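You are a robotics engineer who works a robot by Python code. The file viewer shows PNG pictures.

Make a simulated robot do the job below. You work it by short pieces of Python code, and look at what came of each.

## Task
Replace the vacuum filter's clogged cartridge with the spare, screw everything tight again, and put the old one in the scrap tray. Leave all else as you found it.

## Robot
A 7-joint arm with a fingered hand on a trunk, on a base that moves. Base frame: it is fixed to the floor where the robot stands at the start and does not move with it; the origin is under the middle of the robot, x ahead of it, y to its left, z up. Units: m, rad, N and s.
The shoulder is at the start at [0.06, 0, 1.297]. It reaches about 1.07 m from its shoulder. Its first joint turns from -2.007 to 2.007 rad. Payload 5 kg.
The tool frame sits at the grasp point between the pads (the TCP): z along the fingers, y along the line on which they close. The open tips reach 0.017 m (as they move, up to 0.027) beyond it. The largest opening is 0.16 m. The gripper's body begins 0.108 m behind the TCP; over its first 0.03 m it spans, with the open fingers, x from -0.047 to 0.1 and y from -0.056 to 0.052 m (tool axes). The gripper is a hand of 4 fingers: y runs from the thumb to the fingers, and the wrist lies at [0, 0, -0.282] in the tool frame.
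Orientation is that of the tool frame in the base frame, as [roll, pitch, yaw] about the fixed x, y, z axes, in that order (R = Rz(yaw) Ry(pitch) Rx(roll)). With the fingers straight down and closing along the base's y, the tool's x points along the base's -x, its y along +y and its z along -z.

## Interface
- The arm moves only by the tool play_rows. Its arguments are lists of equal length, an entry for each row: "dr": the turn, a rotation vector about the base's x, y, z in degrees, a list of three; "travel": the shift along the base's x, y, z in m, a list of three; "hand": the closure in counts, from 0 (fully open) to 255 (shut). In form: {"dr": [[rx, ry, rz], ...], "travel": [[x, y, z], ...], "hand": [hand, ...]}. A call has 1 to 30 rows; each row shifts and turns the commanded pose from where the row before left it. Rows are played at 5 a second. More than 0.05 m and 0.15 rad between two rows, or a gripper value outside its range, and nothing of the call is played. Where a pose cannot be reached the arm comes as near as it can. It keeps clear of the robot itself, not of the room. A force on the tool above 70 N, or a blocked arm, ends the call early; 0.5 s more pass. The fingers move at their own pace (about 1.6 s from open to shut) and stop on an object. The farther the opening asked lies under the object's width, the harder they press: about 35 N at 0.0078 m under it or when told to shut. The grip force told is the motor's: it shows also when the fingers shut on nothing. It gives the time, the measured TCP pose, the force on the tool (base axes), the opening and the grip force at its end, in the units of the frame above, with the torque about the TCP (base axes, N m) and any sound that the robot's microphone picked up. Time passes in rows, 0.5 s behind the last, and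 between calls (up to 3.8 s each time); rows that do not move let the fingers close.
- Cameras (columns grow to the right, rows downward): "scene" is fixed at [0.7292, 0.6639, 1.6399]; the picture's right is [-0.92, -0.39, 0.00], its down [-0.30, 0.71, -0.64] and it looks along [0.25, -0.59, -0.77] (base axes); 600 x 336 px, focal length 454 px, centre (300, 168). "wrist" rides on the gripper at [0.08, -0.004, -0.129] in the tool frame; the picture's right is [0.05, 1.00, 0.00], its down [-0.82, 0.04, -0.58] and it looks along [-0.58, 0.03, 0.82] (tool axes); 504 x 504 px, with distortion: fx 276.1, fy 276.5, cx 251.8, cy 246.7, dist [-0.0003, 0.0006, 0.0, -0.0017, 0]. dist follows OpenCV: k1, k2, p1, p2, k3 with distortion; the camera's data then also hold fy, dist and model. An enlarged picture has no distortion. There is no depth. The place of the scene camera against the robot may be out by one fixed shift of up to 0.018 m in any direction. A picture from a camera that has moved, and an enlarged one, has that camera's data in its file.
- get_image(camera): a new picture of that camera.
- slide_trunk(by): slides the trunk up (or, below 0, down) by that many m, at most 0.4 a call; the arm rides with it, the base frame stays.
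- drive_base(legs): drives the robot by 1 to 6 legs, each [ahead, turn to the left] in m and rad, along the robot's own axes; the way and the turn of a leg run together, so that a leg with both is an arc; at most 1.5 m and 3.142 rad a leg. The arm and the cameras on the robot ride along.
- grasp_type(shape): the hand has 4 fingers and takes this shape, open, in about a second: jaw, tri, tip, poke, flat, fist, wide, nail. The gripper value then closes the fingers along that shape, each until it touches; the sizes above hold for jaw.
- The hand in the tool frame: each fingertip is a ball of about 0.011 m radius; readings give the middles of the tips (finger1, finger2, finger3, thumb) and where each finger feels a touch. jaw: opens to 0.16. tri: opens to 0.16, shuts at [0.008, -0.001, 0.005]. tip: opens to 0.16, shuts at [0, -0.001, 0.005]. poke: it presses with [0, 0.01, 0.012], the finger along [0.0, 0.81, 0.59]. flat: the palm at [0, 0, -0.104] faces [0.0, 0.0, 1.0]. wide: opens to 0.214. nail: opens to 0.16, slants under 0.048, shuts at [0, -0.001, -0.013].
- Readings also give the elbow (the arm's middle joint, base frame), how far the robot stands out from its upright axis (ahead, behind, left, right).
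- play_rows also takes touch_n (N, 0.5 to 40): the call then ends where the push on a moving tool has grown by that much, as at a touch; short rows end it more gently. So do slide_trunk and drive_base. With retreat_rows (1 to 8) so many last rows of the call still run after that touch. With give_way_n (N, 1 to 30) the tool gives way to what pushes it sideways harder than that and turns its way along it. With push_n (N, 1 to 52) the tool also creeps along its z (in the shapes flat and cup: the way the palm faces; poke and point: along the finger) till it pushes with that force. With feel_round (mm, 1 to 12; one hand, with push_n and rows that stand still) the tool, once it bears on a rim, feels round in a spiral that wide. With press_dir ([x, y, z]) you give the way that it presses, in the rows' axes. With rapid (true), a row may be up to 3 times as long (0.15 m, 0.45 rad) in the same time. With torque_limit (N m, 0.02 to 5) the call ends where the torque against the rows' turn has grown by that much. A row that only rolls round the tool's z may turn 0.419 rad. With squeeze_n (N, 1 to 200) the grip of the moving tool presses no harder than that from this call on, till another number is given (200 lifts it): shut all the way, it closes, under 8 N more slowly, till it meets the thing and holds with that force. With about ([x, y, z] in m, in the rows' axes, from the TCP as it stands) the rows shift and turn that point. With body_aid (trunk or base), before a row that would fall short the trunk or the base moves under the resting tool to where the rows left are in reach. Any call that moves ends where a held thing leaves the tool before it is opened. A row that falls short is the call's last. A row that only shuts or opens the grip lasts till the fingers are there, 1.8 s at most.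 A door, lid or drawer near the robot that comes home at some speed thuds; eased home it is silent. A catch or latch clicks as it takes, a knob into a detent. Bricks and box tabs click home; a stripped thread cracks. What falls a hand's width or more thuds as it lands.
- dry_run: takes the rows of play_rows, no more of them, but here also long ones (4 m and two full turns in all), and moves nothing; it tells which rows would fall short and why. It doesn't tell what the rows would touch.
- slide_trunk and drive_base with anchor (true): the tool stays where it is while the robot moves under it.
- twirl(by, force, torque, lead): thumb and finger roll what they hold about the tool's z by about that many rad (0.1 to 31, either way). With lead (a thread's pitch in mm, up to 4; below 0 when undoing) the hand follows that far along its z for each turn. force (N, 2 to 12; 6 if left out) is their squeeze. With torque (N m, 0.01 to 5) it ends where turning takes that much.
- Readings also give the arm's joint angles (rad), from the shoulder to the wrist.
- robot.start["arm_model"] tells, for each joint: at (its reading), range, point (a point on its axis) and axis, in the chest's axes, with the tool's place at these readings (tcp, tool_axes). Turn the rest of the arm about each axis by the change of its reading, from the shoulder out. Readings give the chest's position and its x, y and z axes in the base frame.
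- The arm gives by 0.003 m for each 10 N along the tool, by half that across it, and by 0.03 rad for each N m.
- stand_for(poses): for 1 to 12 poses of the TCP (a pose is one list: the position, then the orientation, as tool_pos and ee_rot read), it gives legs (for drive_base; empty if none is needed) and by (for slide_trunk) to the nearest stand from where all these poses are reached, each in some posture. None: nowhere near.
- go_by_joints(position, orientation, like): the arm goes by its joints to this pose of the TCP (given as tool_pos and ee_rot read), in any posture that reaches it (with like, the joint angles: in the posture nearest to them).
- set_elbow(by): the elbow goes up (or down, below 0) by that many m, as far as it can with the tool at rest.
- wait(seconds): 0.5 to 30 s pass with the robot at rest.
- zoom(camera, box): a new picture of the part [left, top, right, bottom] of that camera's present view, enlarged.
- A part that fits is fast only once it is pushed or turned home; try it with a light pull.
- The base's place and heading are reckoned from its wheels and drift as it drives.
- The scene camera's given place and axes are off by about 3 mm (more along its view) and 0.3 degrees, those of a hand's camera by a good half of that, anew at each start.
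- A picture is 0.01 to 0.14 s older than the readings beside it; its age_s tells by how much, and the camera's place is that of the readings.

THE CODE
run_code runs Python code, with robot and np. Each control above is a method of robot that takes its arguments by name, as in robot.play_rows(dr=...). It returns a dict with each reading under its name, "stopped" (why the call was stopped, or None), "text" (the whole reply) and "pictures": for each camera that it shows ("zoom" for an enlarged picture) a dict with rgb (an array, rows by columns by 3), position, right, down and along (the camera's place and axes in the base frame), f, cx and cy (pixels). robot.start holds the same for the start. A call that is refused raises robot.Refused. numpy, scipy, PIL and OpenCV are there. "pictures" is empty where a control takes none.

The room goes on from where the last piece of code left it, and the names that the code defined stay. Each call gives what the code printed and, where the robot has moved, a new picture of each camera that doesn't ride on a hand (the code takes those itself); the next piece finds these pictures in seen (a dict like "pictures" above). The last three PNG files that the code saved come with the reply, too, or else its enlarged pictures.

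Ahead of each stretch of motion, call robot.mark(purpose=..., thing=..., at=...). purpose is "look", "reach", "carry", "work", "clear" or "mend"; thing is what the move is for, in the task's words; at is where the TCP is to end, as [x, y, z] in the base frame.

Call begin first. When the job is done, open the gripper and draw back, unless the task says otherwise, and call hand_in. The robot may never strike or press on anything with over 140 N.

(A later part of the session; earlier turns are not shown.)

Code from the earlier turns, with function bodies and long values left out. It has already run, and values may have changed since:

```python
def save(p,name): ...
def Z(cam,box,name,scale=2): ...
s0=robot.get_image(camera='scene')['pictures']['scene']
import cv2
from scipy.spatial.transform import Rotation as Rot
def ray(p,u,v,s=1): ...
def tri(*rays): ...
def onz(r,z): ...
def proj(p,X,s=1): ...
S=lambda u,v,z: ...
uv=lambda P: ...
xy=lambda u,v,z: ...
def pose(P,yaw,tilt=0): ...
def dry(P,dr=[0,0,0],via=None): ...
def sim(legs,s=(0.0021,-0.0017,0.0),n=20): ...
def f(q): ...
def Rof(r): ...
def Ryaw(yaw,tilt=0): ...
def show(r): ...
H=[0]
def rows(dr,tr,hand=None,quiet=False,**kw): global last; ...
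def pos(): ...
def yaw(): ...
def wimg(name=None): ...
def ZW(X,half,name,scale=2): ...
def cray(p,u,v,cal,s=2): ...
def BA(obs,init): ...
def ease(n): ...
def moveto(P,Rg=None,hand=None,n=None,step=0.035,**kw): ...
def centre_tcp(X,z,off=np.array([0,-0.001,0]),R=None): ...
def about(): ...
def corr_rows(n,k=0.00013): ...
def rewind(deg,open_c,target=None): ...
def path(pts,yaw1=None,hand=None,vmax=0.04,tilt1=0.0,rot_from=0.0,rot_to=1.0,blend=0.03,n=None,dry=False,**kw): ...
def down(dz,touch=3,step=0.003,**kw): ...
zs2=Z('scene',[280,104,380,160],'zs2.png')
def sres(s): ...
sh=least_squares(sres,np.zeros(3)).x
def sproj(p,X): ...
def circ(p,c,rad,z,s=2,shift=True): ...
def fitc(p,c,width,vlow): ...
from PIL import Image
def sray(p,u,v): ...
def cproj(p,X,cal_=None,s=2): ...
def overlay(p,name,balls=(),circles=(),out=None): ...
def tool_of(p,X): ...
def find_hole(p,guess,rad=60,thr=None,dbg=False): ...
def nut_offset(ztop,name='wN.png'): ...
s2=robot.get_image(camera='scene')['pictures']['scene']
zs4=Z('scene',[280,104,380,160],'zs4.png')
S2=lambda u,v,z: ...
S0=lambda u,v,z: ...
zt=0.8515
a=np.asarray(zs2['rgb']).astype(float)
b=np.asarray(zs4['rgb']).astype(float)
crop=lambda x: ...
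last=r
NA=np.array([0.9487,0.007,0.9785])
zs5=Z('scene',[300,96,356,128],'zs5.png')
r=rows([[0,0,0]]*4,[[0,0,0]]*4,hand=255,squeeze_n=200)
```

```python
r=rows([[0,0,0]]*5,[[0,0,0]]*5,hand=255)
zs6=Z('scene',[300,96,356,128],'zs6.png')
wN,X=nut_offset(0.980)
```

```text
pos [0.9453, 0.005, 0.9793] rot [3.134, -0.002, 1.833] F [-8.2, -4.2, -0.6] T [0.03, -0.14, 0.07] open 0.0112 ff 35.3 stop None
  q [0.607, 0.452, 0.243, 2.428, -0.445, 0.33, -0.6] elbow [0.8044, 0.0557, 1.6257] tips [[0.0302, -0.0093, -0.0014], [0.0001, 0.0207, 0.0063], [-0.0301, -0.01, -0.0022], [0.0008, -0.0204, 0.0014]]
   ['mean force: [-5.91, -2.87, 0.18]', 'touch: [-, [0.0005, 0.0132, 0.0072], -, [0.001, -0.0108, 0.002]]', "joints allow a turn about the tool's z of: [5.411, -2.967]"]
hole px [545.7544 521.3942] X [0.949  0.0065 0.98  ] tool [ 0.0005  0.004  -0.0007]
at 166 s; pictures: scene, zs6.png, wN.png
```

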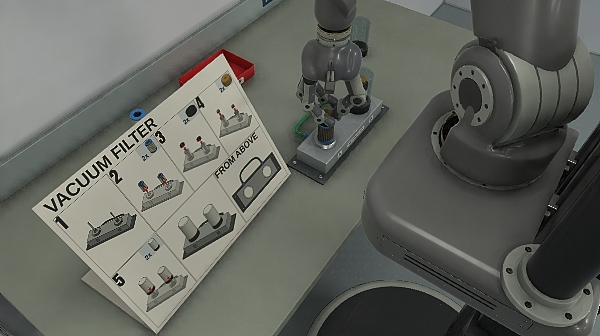

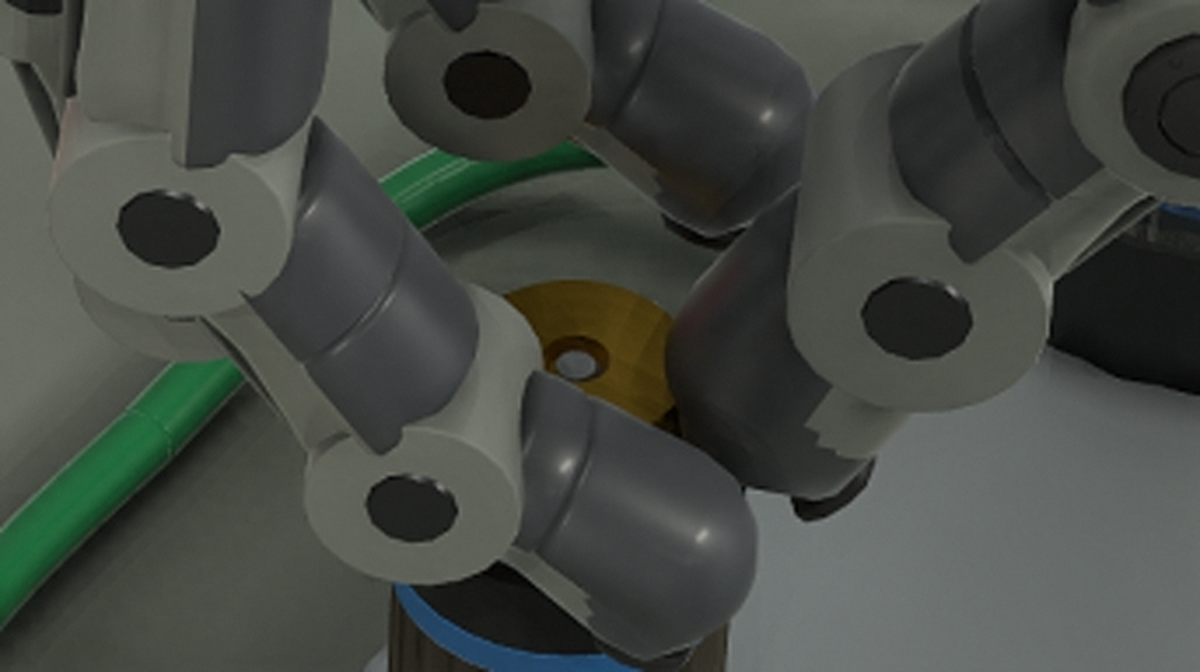

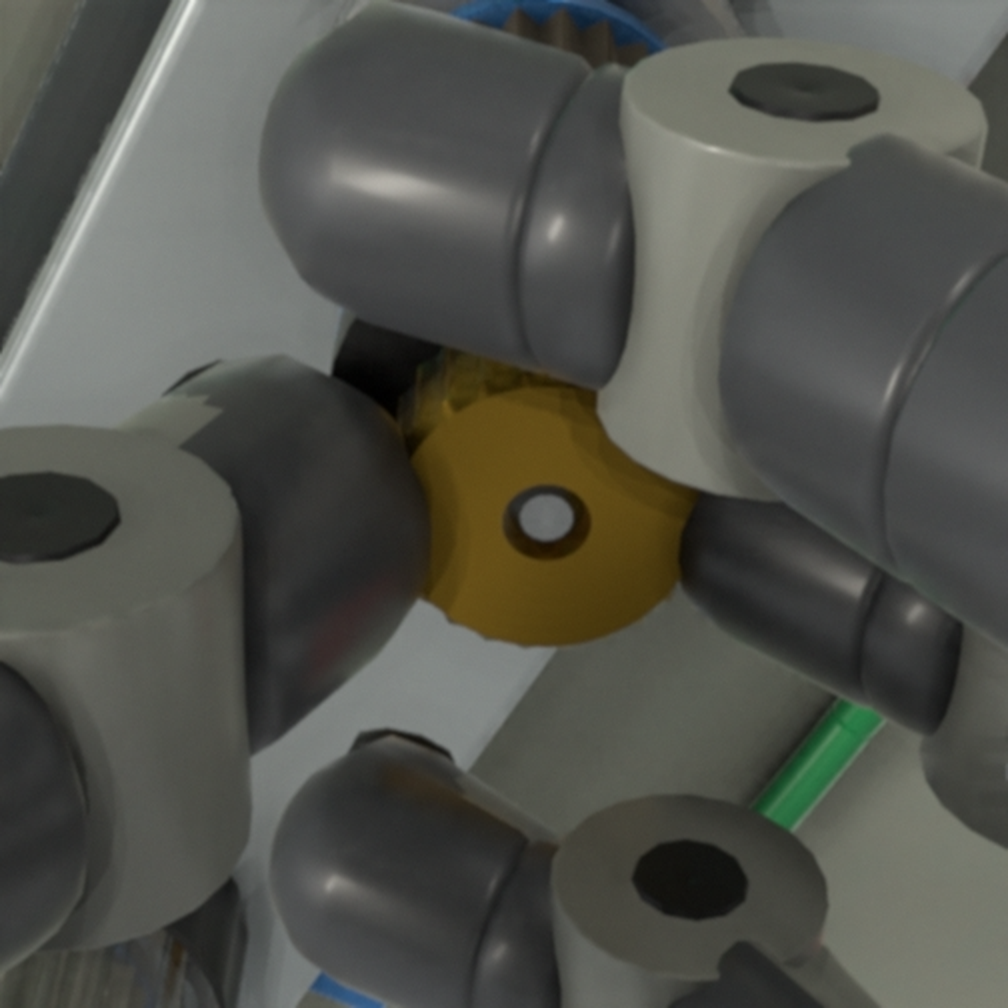

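```python
robot.mark(purpose='work',thing='unscrew the knurled nut',at=[0.9487,0.007,0.98])
ab=X-pos(); ab[2]=0; print(ab)
r=rows([[0,0,a] for a in [2,3,3,4,4,3,3]],[[0,0,0]]*7,about=[float(x) for x in ab],torque_limit=0.3)
zs7=Z('scene',[300,96,356,128],'zs7.png')
wO,X=nut_offset(0.980,'wO.png')
```

```text
[0.0037 0.0015 0.    ]
pos [0.9452, 0.0052, 0.9806] rot [3.131, -0.006, 2.107] F [-4.3, -1.7, 1.2] T [0.12, -0.2, -0.18] open 0.008 ff 35.0 stop stopped in row 6: the torque grew by the amount asked; the commanded pose is now the measured one
  q [0.684, 0.461, 0.314, 2.428, -0.527, 0.347, -0.815] elbow [0.7966, 0.0453, 1.6256] tips [[0.0305, -0.0113, -0.0007], [-0.0002, 0.0224, 0.0064], [-0.0306, -0.0114, -0.0014], [-0.0002, -0.0185, 0.0019]]
   ['touch: [-, [0.0013, 0.0163, 0.0103], -, [-0.0014, -0.0101, 0.002]]', "joints allow a turn about the tool's z of: [5.76, -2.618]", 'stopped in row 6: the torque grew by the amount asked; the commanded pose is now the measured one']
hole px [532.1151 517.809 ] X [0.948  0.0066 0.98  ] tool [-0.0002  0.0032  0.0006]
at 168 s; pictures: scene, zs7.png, wO.png
```

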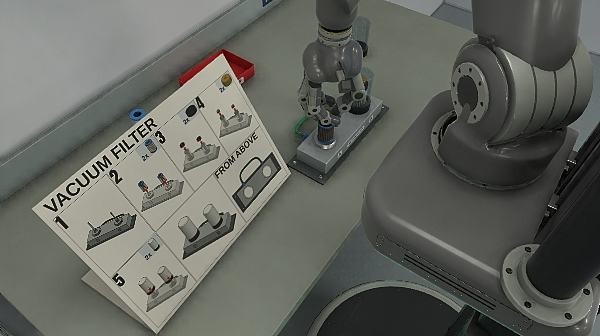

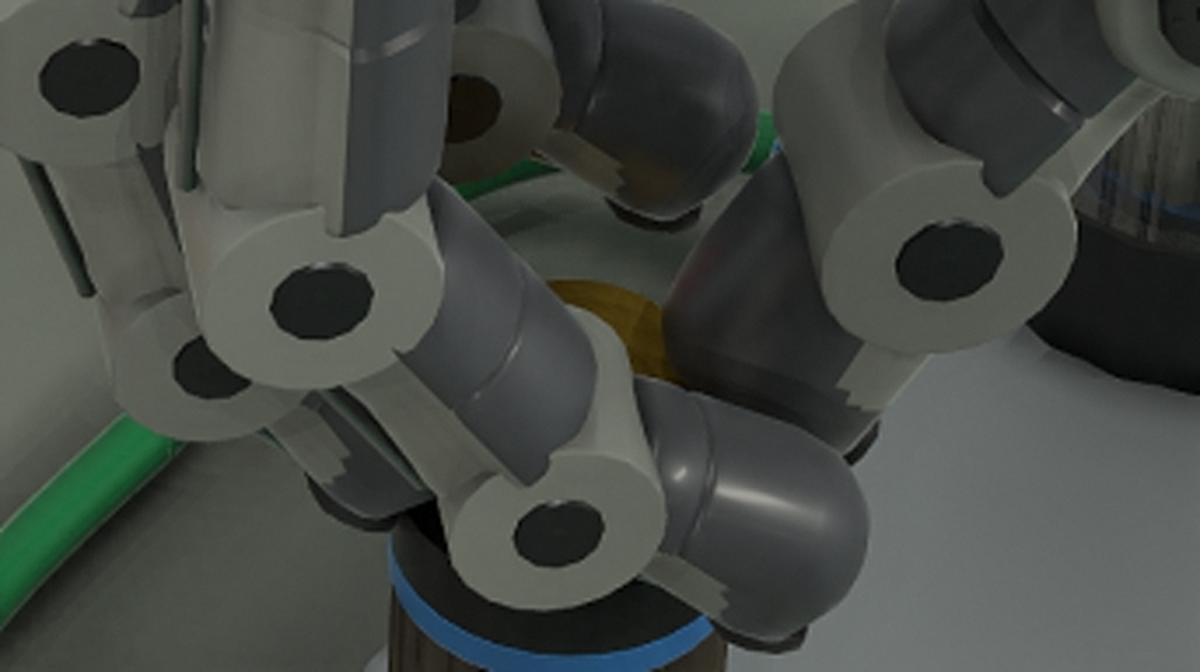

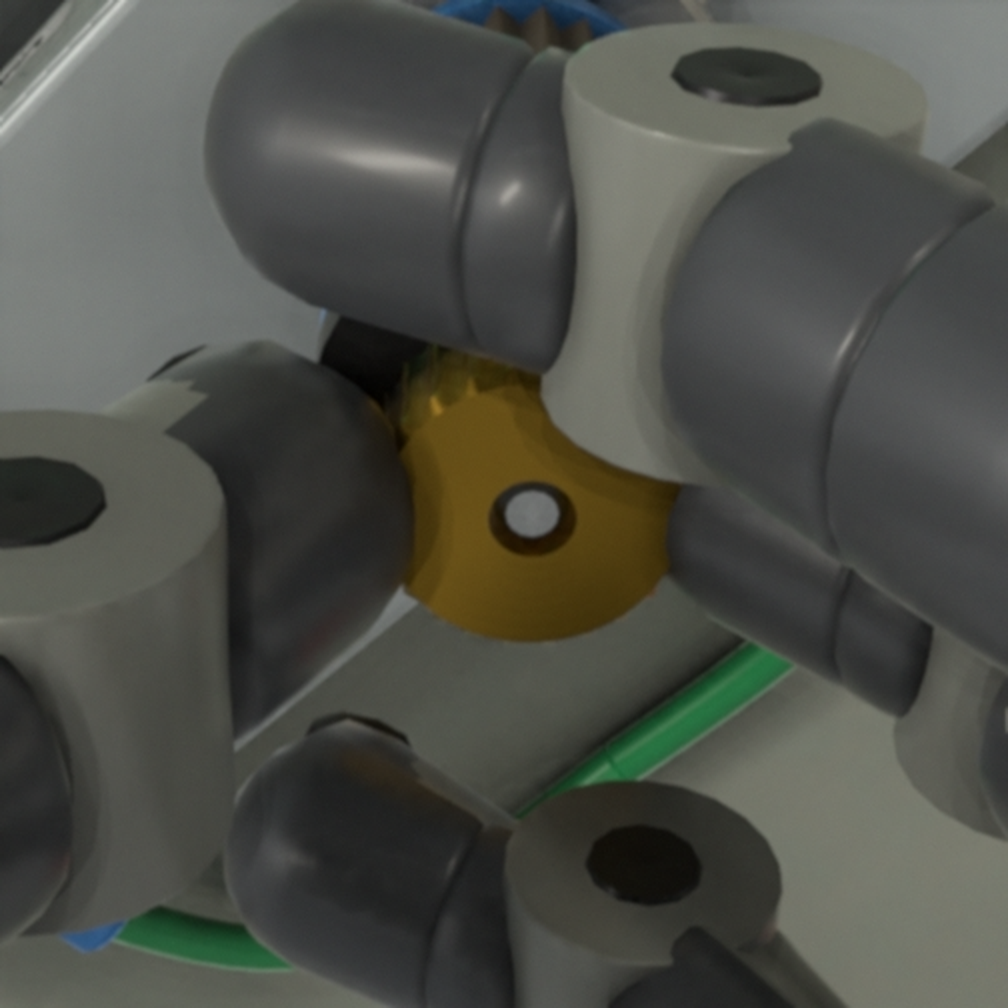

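```python
ab=X-pos(); ab[2]=0; print(ab)
r=rows([[0,0,a] for a in [4,6,7,7,7,6]],[[0,0,0]]*6,about=[float(x) for x in ab],torque_limit=0.5)
zs7=Z('scene',[300,96,356,128],'zs7.png')
wO,X=nut_offset(0.980,'wO.png')
```

```text
[0.0028 0.0014 0.    ]
pos [0.9488, 0.0019, 0.9803] rot [3.133, 0.003, 2.751] F [1.5, -4.6, 2.8] T [0.11, -0.18, -0.29] open 0.0072 ff 34.8 stop None
  q [0.808, 0.487, 0.449, 2.417, -0.724, 0.391, -1.3] elbow [0.7848, 0.0237, 1.621] tips [[0.0301, -0.0116, -0.0014], [-0.0003, 0.0229, 0.0079], [-0.0302, -0.0123, -0.0011], [0.0002, -0.0179, 0.0017]]
   ['touch: [-, [0.0021, 0.0172, 0.0098], -, [0.0006, -0.0092, 0.0024]]', "joints allow a turn about the tool's z of: [6.283, -2.094]"]
Traceback (most recent call last):
  File "code47", line 4, in <module>
    wO,X=nut_offset(0.980,'wO.png')
         ~~~~~~~~~~^^^^^^^^^^^^^^^^
  File "code39", line 3, in nut_offset
    X=onz(cray(p,*c,cal),ztop); print('hole px',c,'X',X,'tool',tool_of(p,X)); return p,X
          ~~~~^^^^^^^^^^
TypeError: Value after * must be an iterable, not NoneType
at 170 s; pictures: scene, zs7.png, wO.png
```

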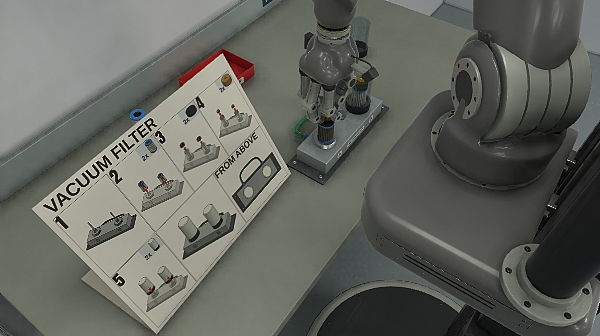

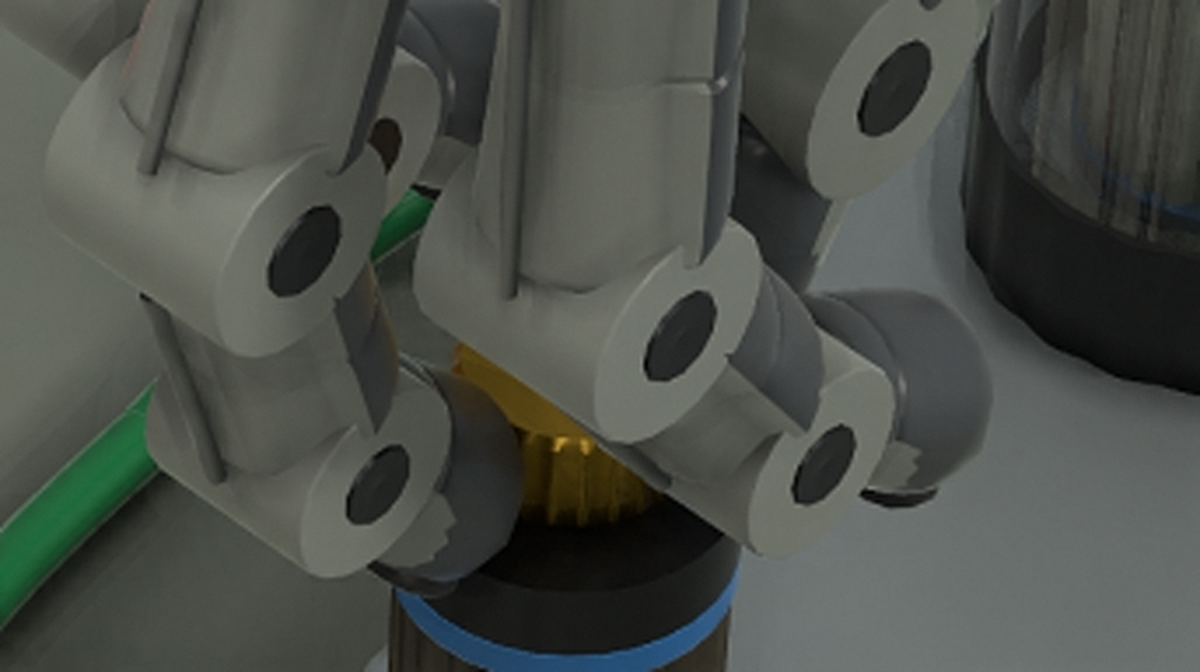

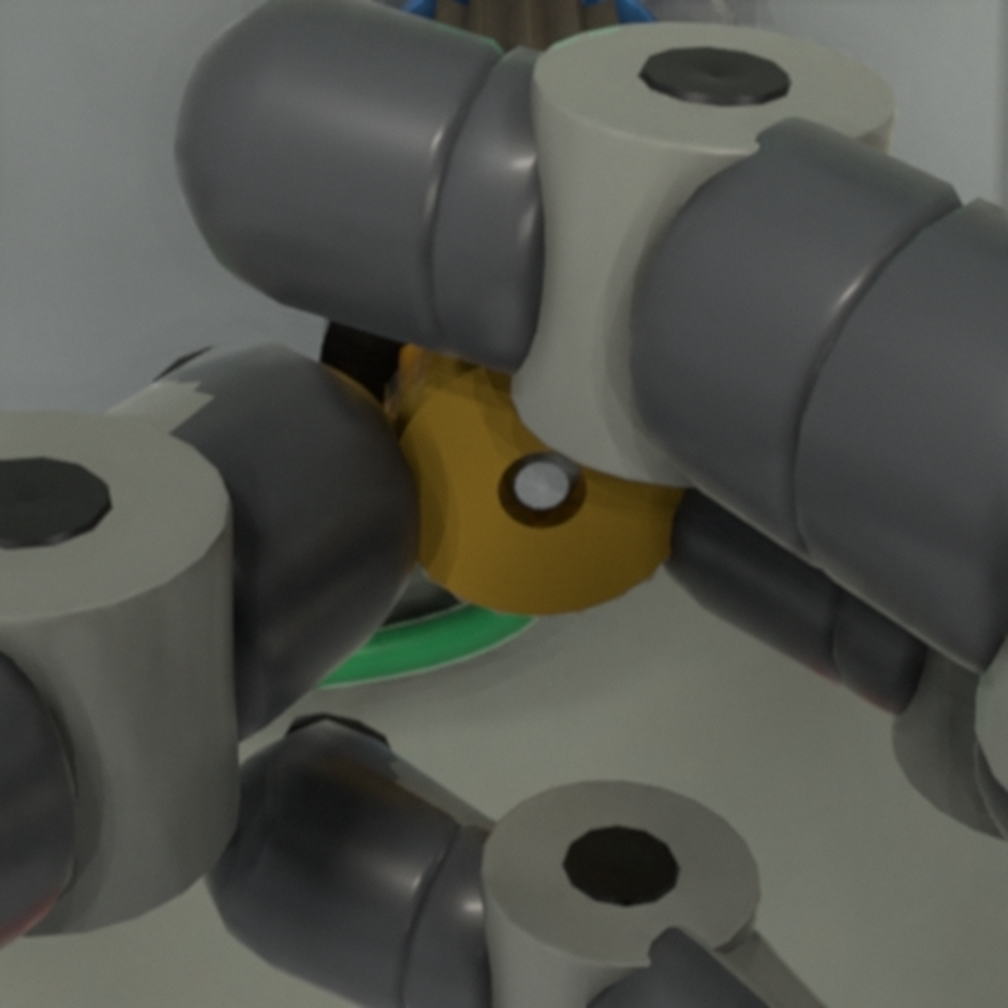

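```python
NA=np.array([0.9485,0.0066,0.9798])
def find_hole(p,guess,rad=60):
    """light rod tip / dark ring by circle template; returns centre of the hole in 2x pixels"""
    im=np.array(Image.fromarray(np.asarray(p['rgb']).astype(np.uint8)).resize((1008,1008),Image.BICUBIC)).astype(np.float32)
    br=cv2.GaussianBlur(im[...,0]-im[...,2],(0,0),1.5)
    dist=np.linalg.norm(NA-p['position']); a=0.00325/dist*p['f']*2; b=a*0.85
    yy,xx=np.mgrid[-70:71,-70:71]; q=np.sqrt((xx/a)**2+(yy/b)**2)
    k=((q>1.03)&(q<1.3)).astype(np.float32); k/=k.sum(); k2=((q<0.97)&(q>0.7)).astype(np.float32); k2/=k2.sum()
    sc=cv2.filter2D(br,-1,k-k2)
    Y,X_=np.mgrid[:1008,:1008]; sc[np.hypot(X_-guess[0],Y-guess[1])>rad]=-1e9
    y,x=np.unravel_index(sc.argmax(),sc.shape); return np.array([x,y],float)
def gpose(W,c,psi,phi):
    R=Ryaw(psi)*Rot.from_euler('x',-np.radians(phi)); return np.array(W)-R.apply(c),R
robot.mark(purpose='mend',thing='knurled nut',at=[0.9485,0.0066,0.981])
r=rows([[0,0,0]],[[0,0,0]],hand=196)
psi=yaw(); c=np.array([0,0.0015,0.0045]); W=np.array([NA[0],NA[1],0.9765])
P,R=gpose(W,c,psi,6)
r=moveto(P,R,n=4)
wN,X=nut_offset(NA[2]); print('axis point in tool',tool_of(wN,[X[0],X[1],W[2]]))
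```

```text
pos [0.9488, 0.0019, 0.9802] rot [3.133, 0.003, 2.751] F [-0.8, -0.6, 0.6] T [0.02, 0.01, -0.03] open 0.0377 ff 0.2 stop None
  q [0.81, 0.487, 0.449, 2.417, -0.724, 0.393, -1.302] elbow [0.7829, 0.0266, 1.6186] tips [[0.0303, 0.0273, 0.0064], [0.0, 0.0302, 0.007], [-0.0299, 0.0287, 0.0062], [0.0002, -0.031, 0.0043]]
   ['mean force: [-0.02, -0.55, 0.46]', "joints allow a turn about the tool's z of: [6.283, -2.094]"]
pos [0.947, 0.0073, 0.9804] rot [3.043, -0.006, 2.76] F [0.7, 0.7, 0.8] T [0.0, 0.02, -0.04] open 0.0382 ff 0.1 stop None
  q [0.984, 0.529, 0.572, 2.403, -0.642, 0.424, -1.471] elbow [0.7592, -0.0068, 1.6106] tips [[0.0294, 0.029, 0.0065], [0.0, 0.0302, 0.007], [-0.0296, 0.029, 0.0063], [0.0002, -0.031, 0.0043]]
   ["joints allow a turn about the tool's z of: [6.283, -1.92]"]
hole px [504. 541.] X [0.9492 0.007  0.9798] tool [-0.0022  0.0005  0.0006]
axis point in tool [-0.0022  0.0001  0.0039]
at 173 s; pictures: scene, wN.png
```

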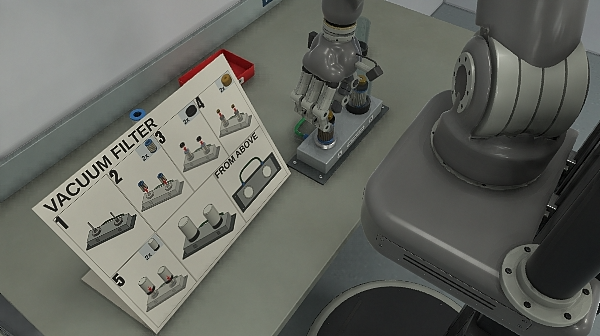

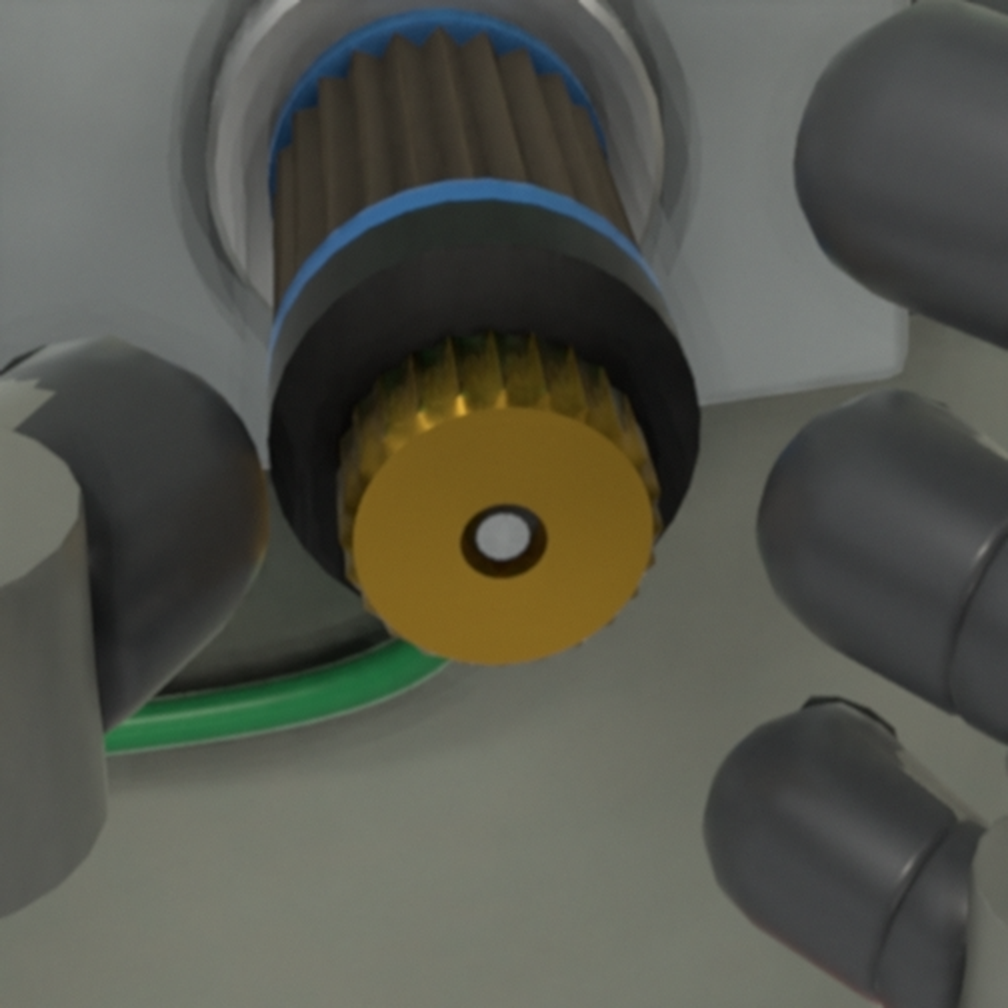

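```python
d=Rof(last).apply([-0.0014,0,0]); d[2]=0.0003
r=rows([[0,0,0]]*9,[d]+[[0,0,0]]*8,hand=[200]+[255]*8)
wN,X=nut_offset(NA[2]); print('axis point in tool',tool_of(wN,[X[0],X[1],W[2]]))
zs6=Z('scene',[300,96,356,128],'zs6.png')
```

```text
pos [0.9467, 0.0023, 0.9798] rot [3.041, -0.007, 2.755] F [-4.2, -7.2, -0.6] T [0.04, 0.02, -0.09] open 0.0107 ff 34.8 stop None
  q [0.988, 0.534, 0.571, 2.396, -0.644, 0.426, -1.473] elbow [0.7593, -0.0063, 1.6101] tips [[0.0302, -0.0071, -0.0008], [0.0008, 0.0217, 0.0061], [-0.0296, -0.0071, -0.0007], [-0.0004, -0.0182, 0.002]]
   ['mean force: [-1.0, -2.15, -0.07]', 'touch: [-, [0.001, 0.0142, 0.0067], -, [-0.0005, -0.0089, 0.0035]]', "joints allow a turn about the tool's z of: [6.283, -1.92]"]
hole px [556. 517.] X [0.9482 0.0063 0.9798] tool [0.0001 0.0043 0.0004]
axis point in tool [0.0001 0.004  0.0037]
at 176 s; pictures: scene, wN.png, zs6.png
```

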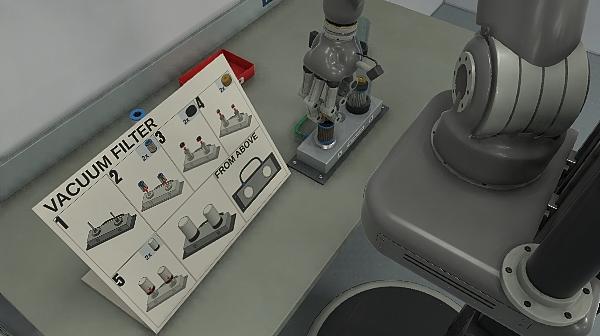

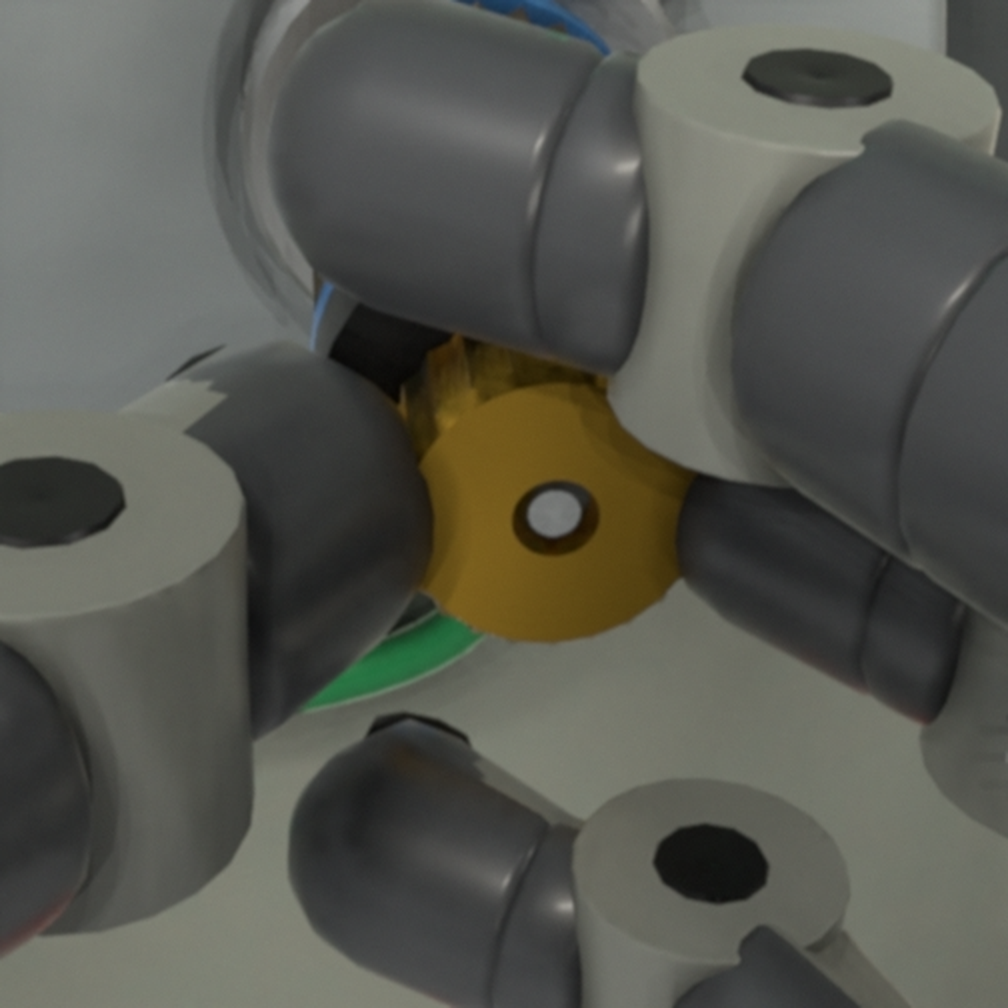

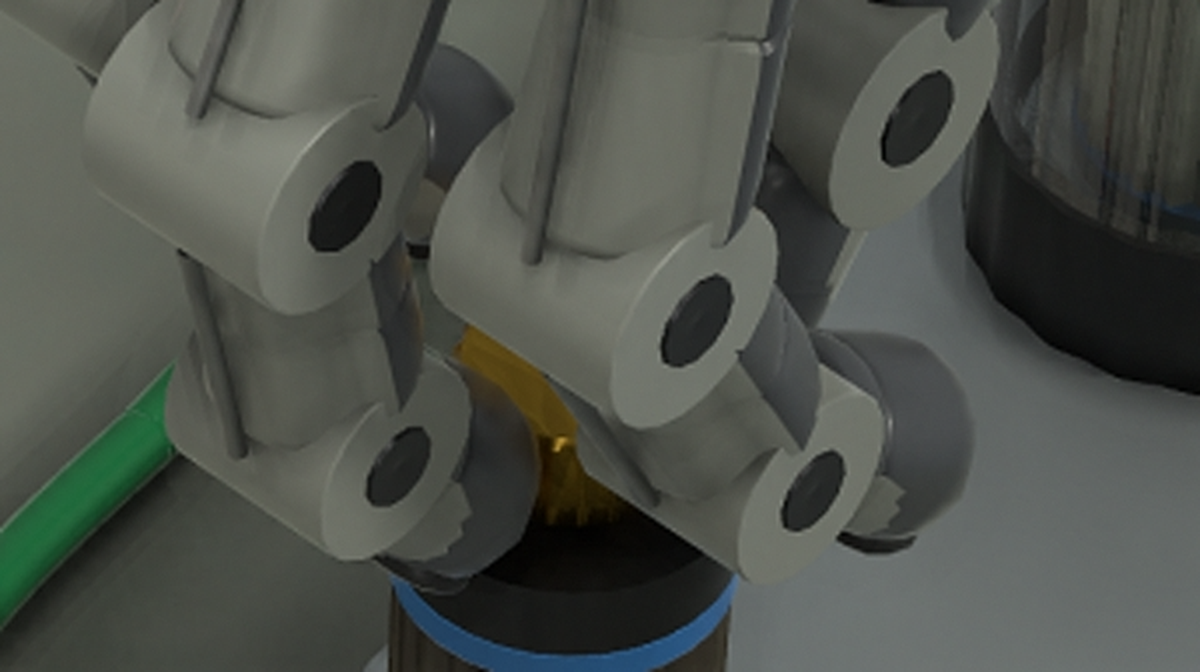

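```python
robot.mark(purpose='work',thing='unscrew the knurled nut',at=[0.9487,0.007,0.98])
ab=X-pos(); ab[2]=0; ab*=0.75; print(ab)
r=rows([[0,0,a] for a in [3,5,7,8,8,6]],[[-0.0003,-0.0005,0]]*2+[[0,0,0]]*4,about=[float(x) for x in ab],torque_limit=0.6)
zs7=Z('scene',[300,96,356,128],'zs7.png')
wO,X=nut_offset(0.980,'wO.png')
```

```text
[0.0011 0.003  0.    ]
pos [0.9518, 0.0019, 0.9811] rot [3.046, -0.006, -2.88] F [3.1, -8.1, 0.4] T [-0.02, 0.01, -0.18] open 0.008 ff 35.4 stop None
  q [1.054, 0.593, 0.691, 2.347, -0.84, 0.579, -1.991] elbow [0.7534, -0.0289, 1.6001] tips [[0.0301, -0.0095, -0.0007], [0.0006, 0.0244, 0.008], [-0.0299, -0.009, -0.0016], [0.0001, -0.0164, 0.0022]]
   ['touch: [-, [0.0016, 0.0168, 0.0072], -, [0.0005, -0.0069, 0.0027]]', "joints allow a turn about the tool's z of: [6.283, -1.222]"]
hole px [574. 489.] X [0.9488 0.0072 0.98  ] tool [0.0015 0.0058 0.0017]
at 177 s; pictures: scene, zs7.png, wO.png
```

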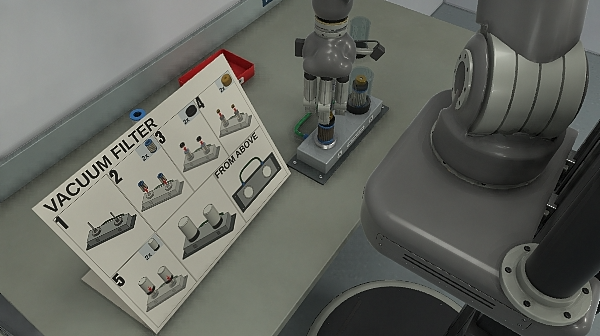

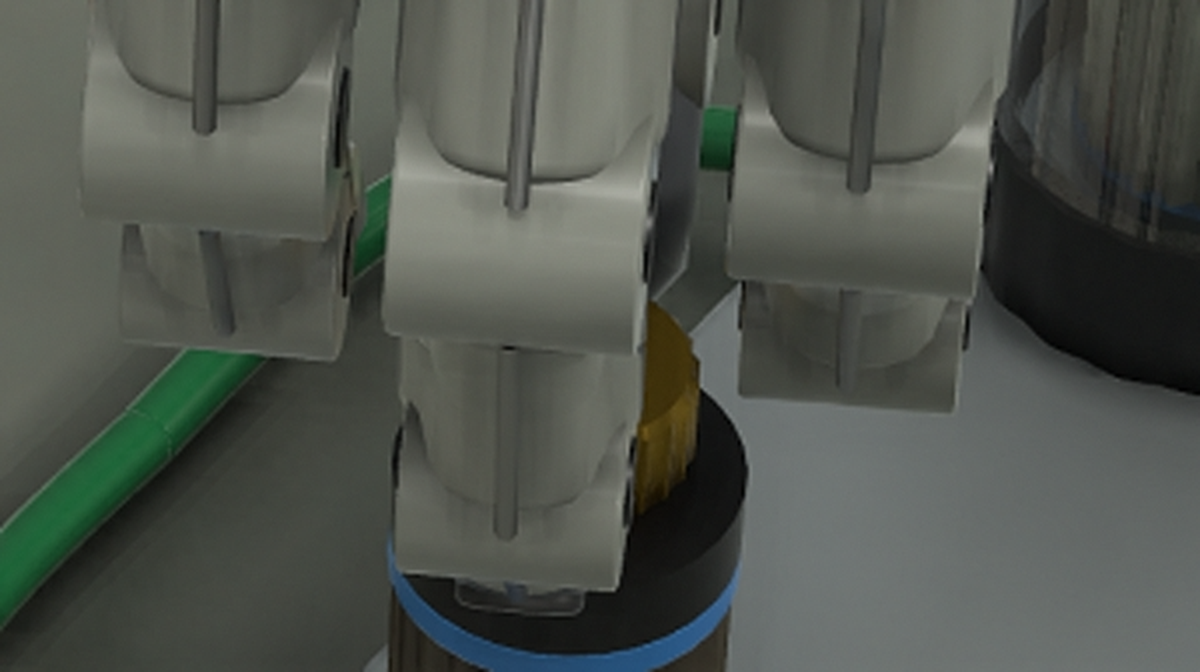

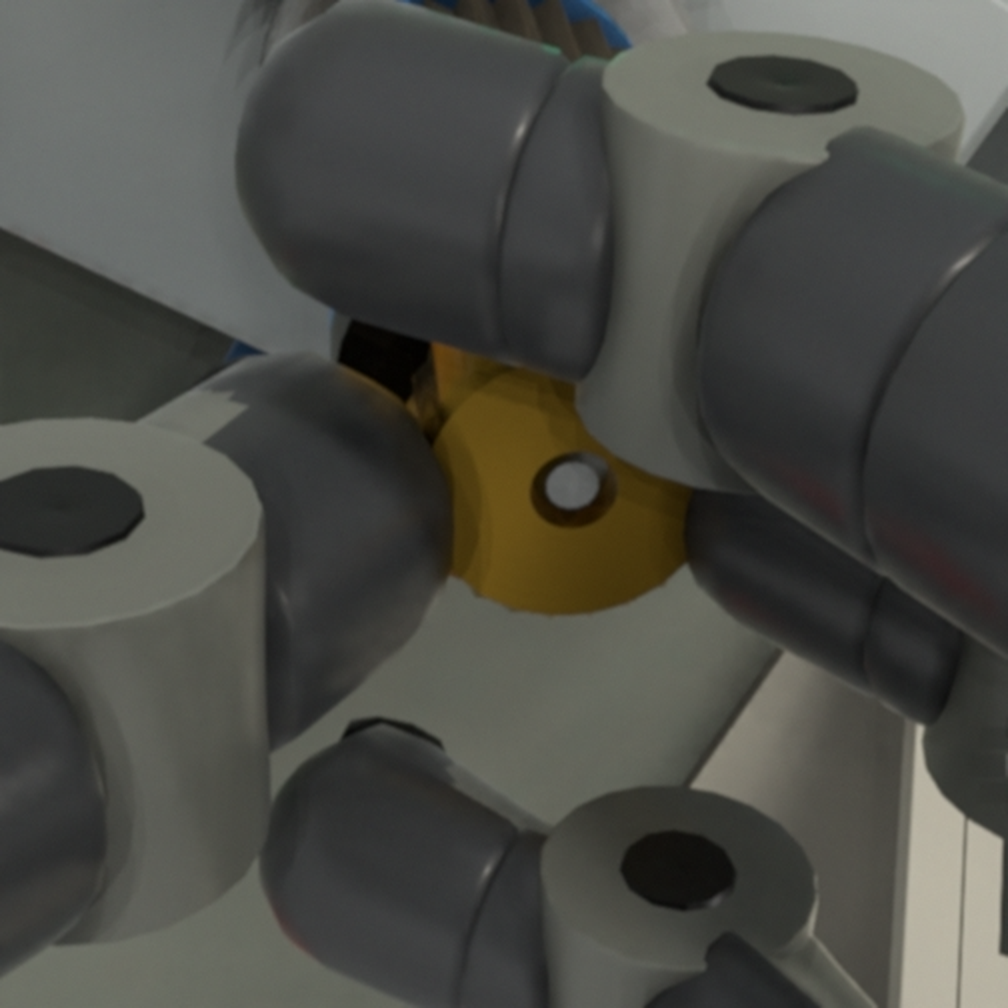

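```python
def cmp(ps,box=(290,130,380,280),k=5,name='cmp.png'):
    ims=[np.array(Image.fromarray(np.asarray(p['rgb']).astype(np.uint8)).crop(box).resize(((box[2]-box[0])*k,(box[3]-box[1])*k),Image.LANCZOS)) for p in ps]
    Image.fromarray(np.clip(np.hstack(ims).astype(float)*1.5,0,255).astype(np.uint8)).save(name)
cmp([zs5,zs7],k=7)
```

```text
at 177 s; pictures: cmp.png
```

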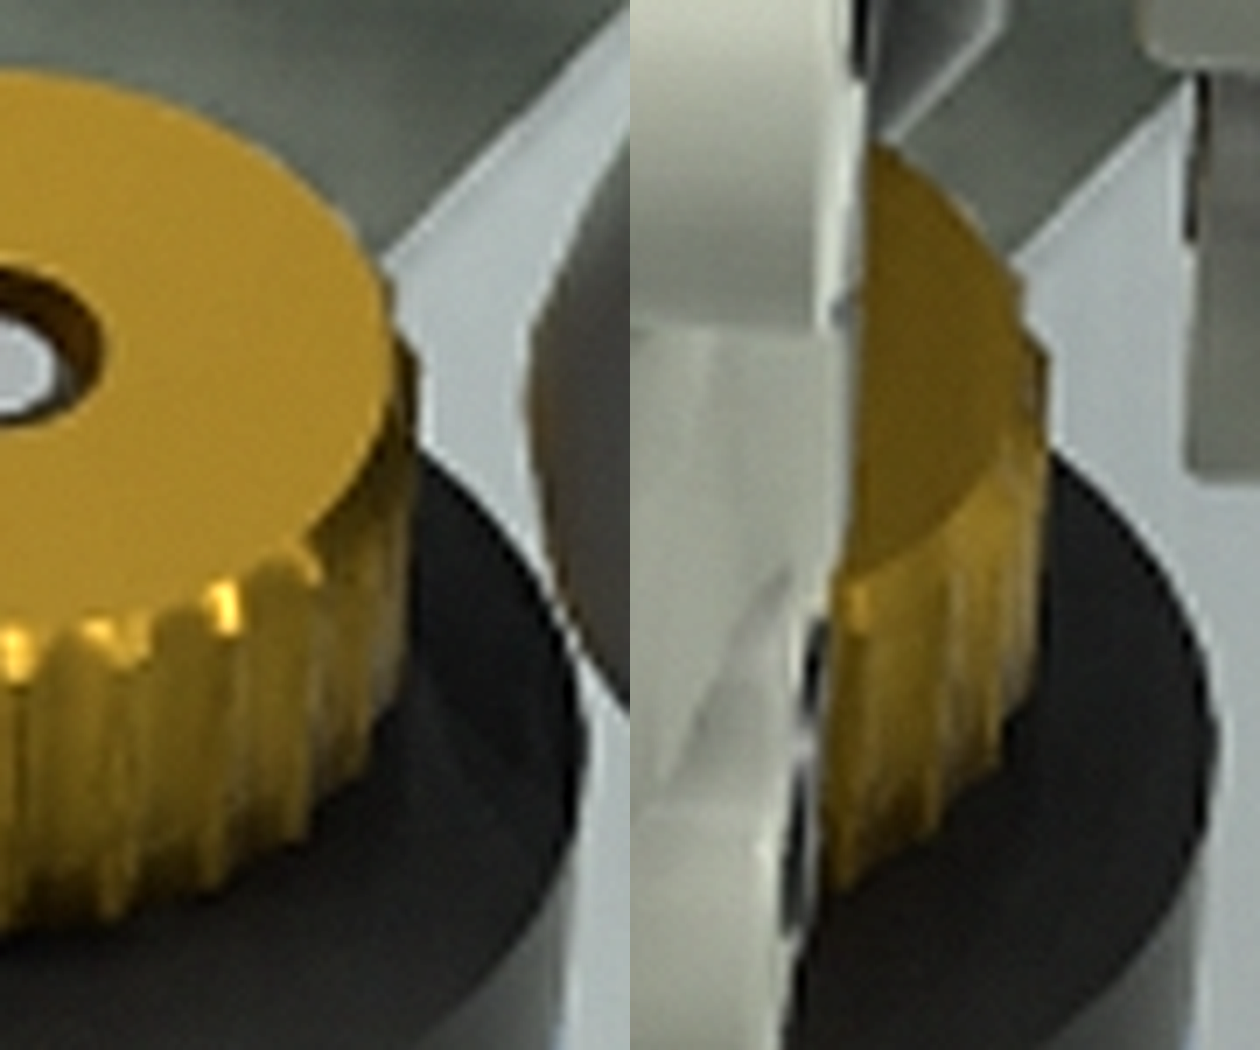

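```python
ab=X-pos(); ab[2]=0; ab*=0.8; print(ab)
r=rows([[0,0,-a] for a in [3,5,7,8,8,6]],[[0,0,0]]*6,about=[float(x) for x in ab],torque_limit=0.7)
zs7=Z('scene',[300,96,356,128],'zs7.png')
wO,X=nut_offset(0.980,'wO.png')
cmp([zs5,zs7],box=(220,130,380,280),k=5)
```

```text
[-0.0024  0.0043  0.    ]
pos [0.9509, -0.001, 0.9827] rot [3.045, -0.001, 2.772] F [8.5, -10.3, 0.6] T [0.01, 0.0, 0.26] open 0.006 ff 34.6 stop None
  q [0.99, 0.531, 0.574, 2.389, -0.644, 0.433, -1.494] elbow [0.7591, -0.0048, 1.6128] tips [[0.0304, -0.0099, -0.0016], [0.0006, 0.0228, 0.0062], [-0.0299, -0.009, -0.0016], [0.0002, -0.0152, 0.0019]]
   ['touch: [-, [0.001, 0.0158, 0.0069], -, [0.0041, -0.0067, 0.0028]]', "joints allow a turn about the tool's z of: [6.283, -1.92]"]
hole px [585. 445.] X [0.9488 0.0069 0.98  ] tool [0.0048 0.0063 0.0033]
at 179 s; pictures: scene, zs7.png, wO.png, cmp.png
```

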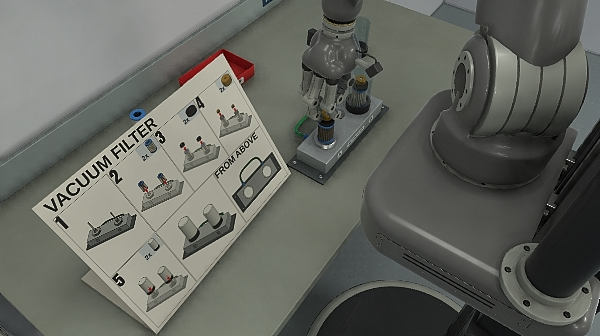

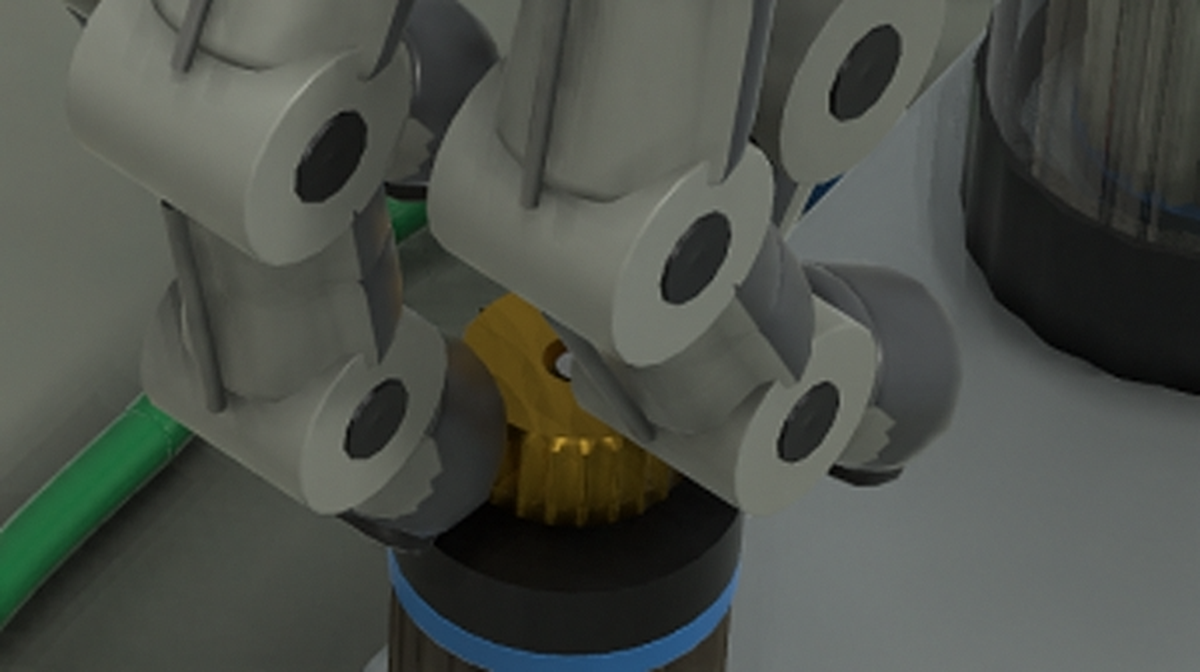

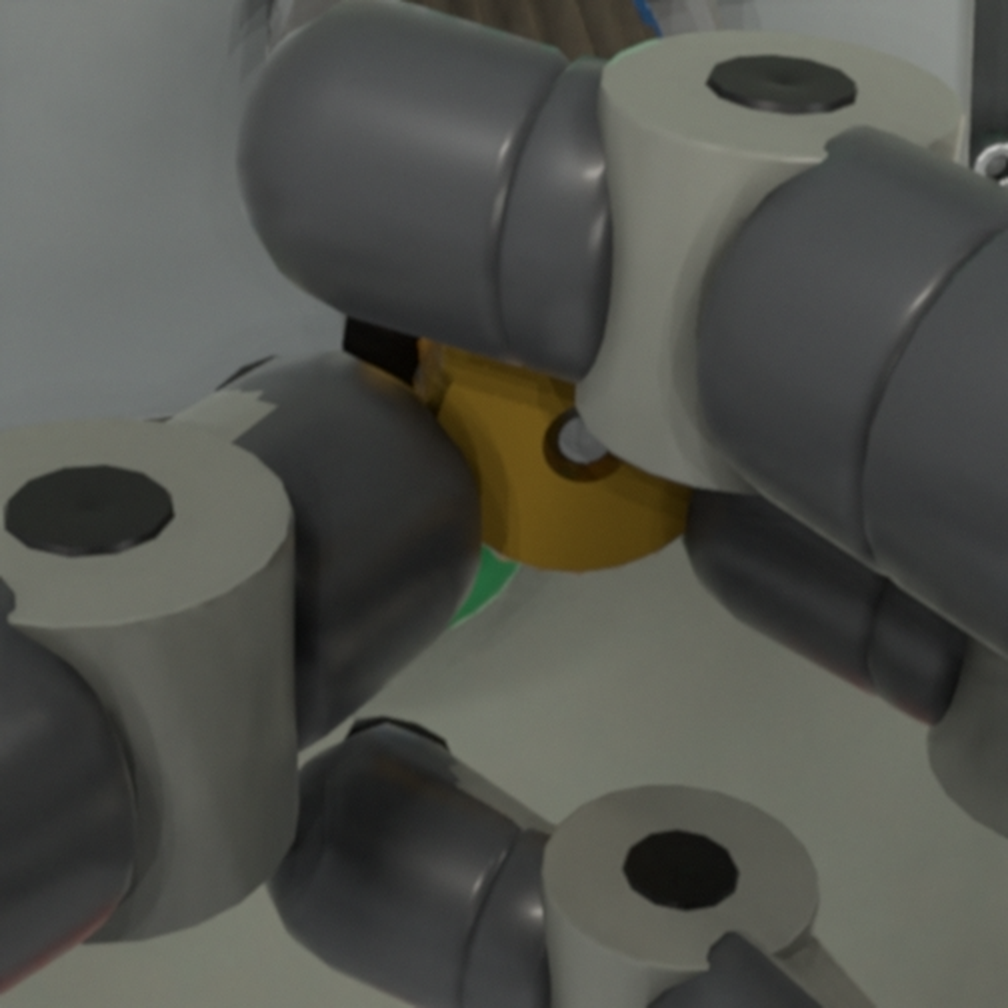

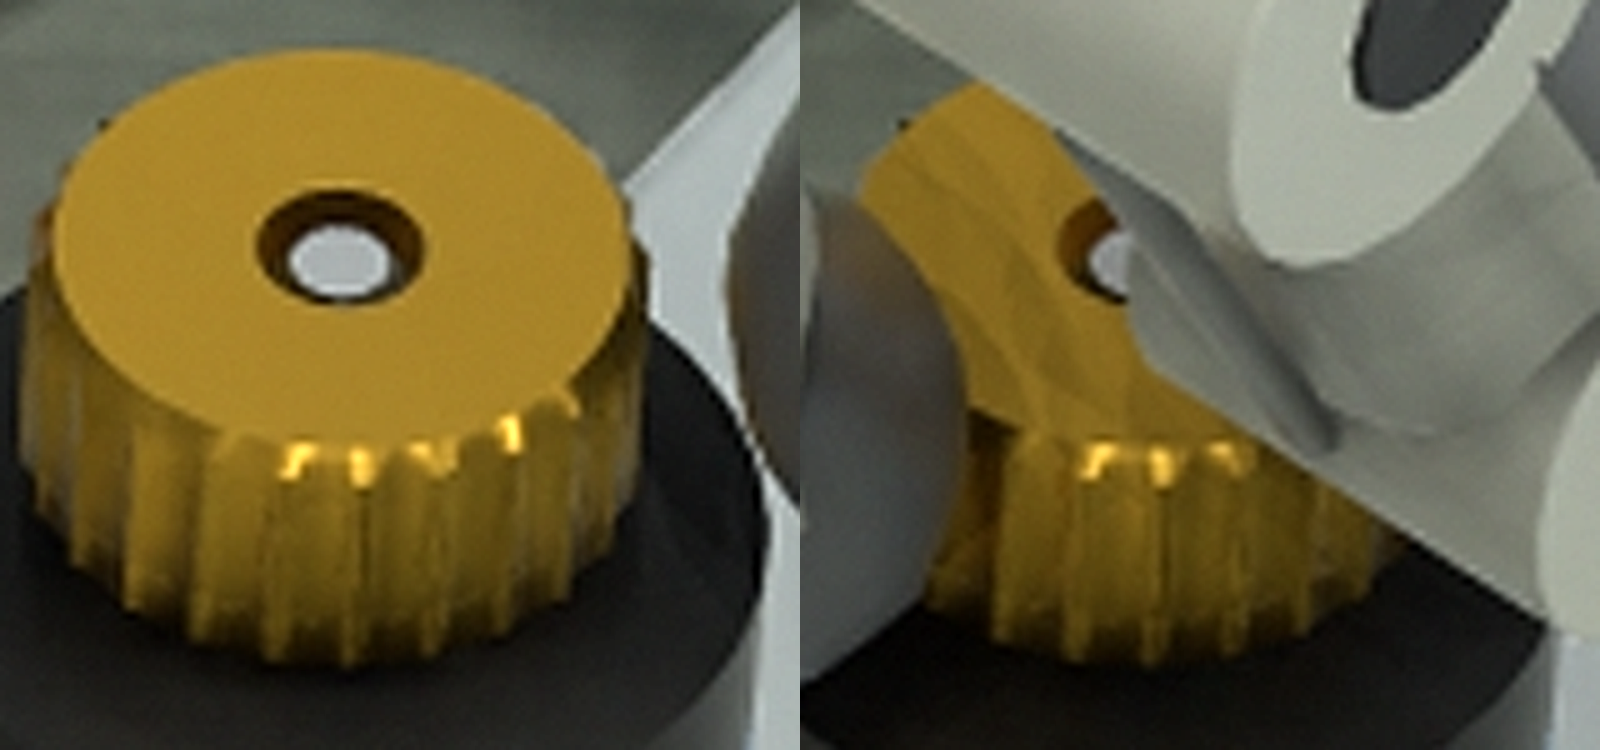

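```python
robot.mark(purpose='mend',thing='knurled nut',at=[0.9485,0.0066,0.981])
r=rows([[0,0,0]],[[0,0,0]],hand=180)
psi=yaw()+np.radians(8); c=np.array([0,0.0,0.0045]); W=np.array([NA[0],NA[1],0.9765])
P,R=gpose(W,c,psi,5)
r=moveto(P,R,n=4)
r=robot.grasp_type(shape='tip'); last=r; H[0]=0; show(r)
r=rows([[0,0,0]],[[0,0,0]],hand=200)
wN,X=nut_offset(NA[2]); print('axis point in tool',tool_of(wN,[X[0],X[1],W[2]]))
```

```text
pos [0.9524, -0.0005, 0.9817] rot [3.046, 0.003, 2.777] F [0.2, 0.0, 0.0] T [0.02, 0.01, 0.01] open 0.0484 ff 0.0 stop None
  q [0.99, 0.534, 0.574, 2.382, -0.648, 0.435, -1.499] elbow [0.7595, -0.004, 1.6132] tips [[0.0302, 0.033, 0.0062], [0.0003, 0.0348, 0.0056], [-0.0299, 0.0336, 0.0056], [0.0001, -0.037, 0.0035]]
   ['mean force: [4.07, -1.98, 0.65]', "joints allow a turn about the tool's z of: [6.283, -1.92]"]
pos [0.9416, 0.0112, 0.9802] rot [3.045, -0.007, 2.893] F [-0.4, -0.3, 0.6] T [0.01, -0.01, 0.0] open 0.0477 ff 0.1 stop None
  q [0.995, 0.531, 0.592, 2.412, -0.684, 0.438, -1.566] elbow [0.762, -0.0043, 1.6146] tips [[0.0297, 0.034, 0.0057], [0.0003, 0.0348, 0.0056], [-0.0299, 0.0336, 0.0056], [0.0001, -0.037, 0.0035]]
   ["joints allow a turn about the tool's z of: [6.283, -1.745]"]
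pos [0.9416, 0.0113, 0.9803] rot [3.045, -0.007, 2.893] F [0.0, 0.7, -0.2] T [0.01, 0.0, 0.02] open 0.16 ff 0.0 stop None
  q [0.993, 0.532, 0.592, 2.412, -0.684, 0.44, -1.566] elbow [0.762, -0.0043, 1.6146] tips [[0.0298, 0.1219, -0.0118], [-0.0002, 0.0895, 0.0066], [-0.0295, 0.1171, -0.0076], [0.0001, -0.0892, 0.0056]]
pos [0.9416, 0.0113, 0.9803] rot [3.045, -0.007, 2.893] F [0.7, -0.1, -0.4] T [0.04, -0.01, -0.01] open 0.0351 ff 0.1 stop None
  q [0.993, 0.532, 0.592, 2.412, -0.684, 0.44, -1.566] elbow [0.762, -0.0043, 1.6146] tips [[0.0304, 0.1245, -0.015], [-0.0001, 0.0272, 0.0047], [-0.0301, 0.1228, -0.013], [0.0001, -0.0293, 0.0043]]
   ['mean force: [-0.08, -0.07, 0.01]', "joints allow a turn about the tool's z of: [6.283, -1.745]"]
hole px [443. 600.] X [0.9482 0.0055 0.9798] tool [-0.0078 -0.0041  0.0001]
axis point in tool [-0.0078 -0.0044  0.0033]
at 186 s; pictures: scene, wN.png
```

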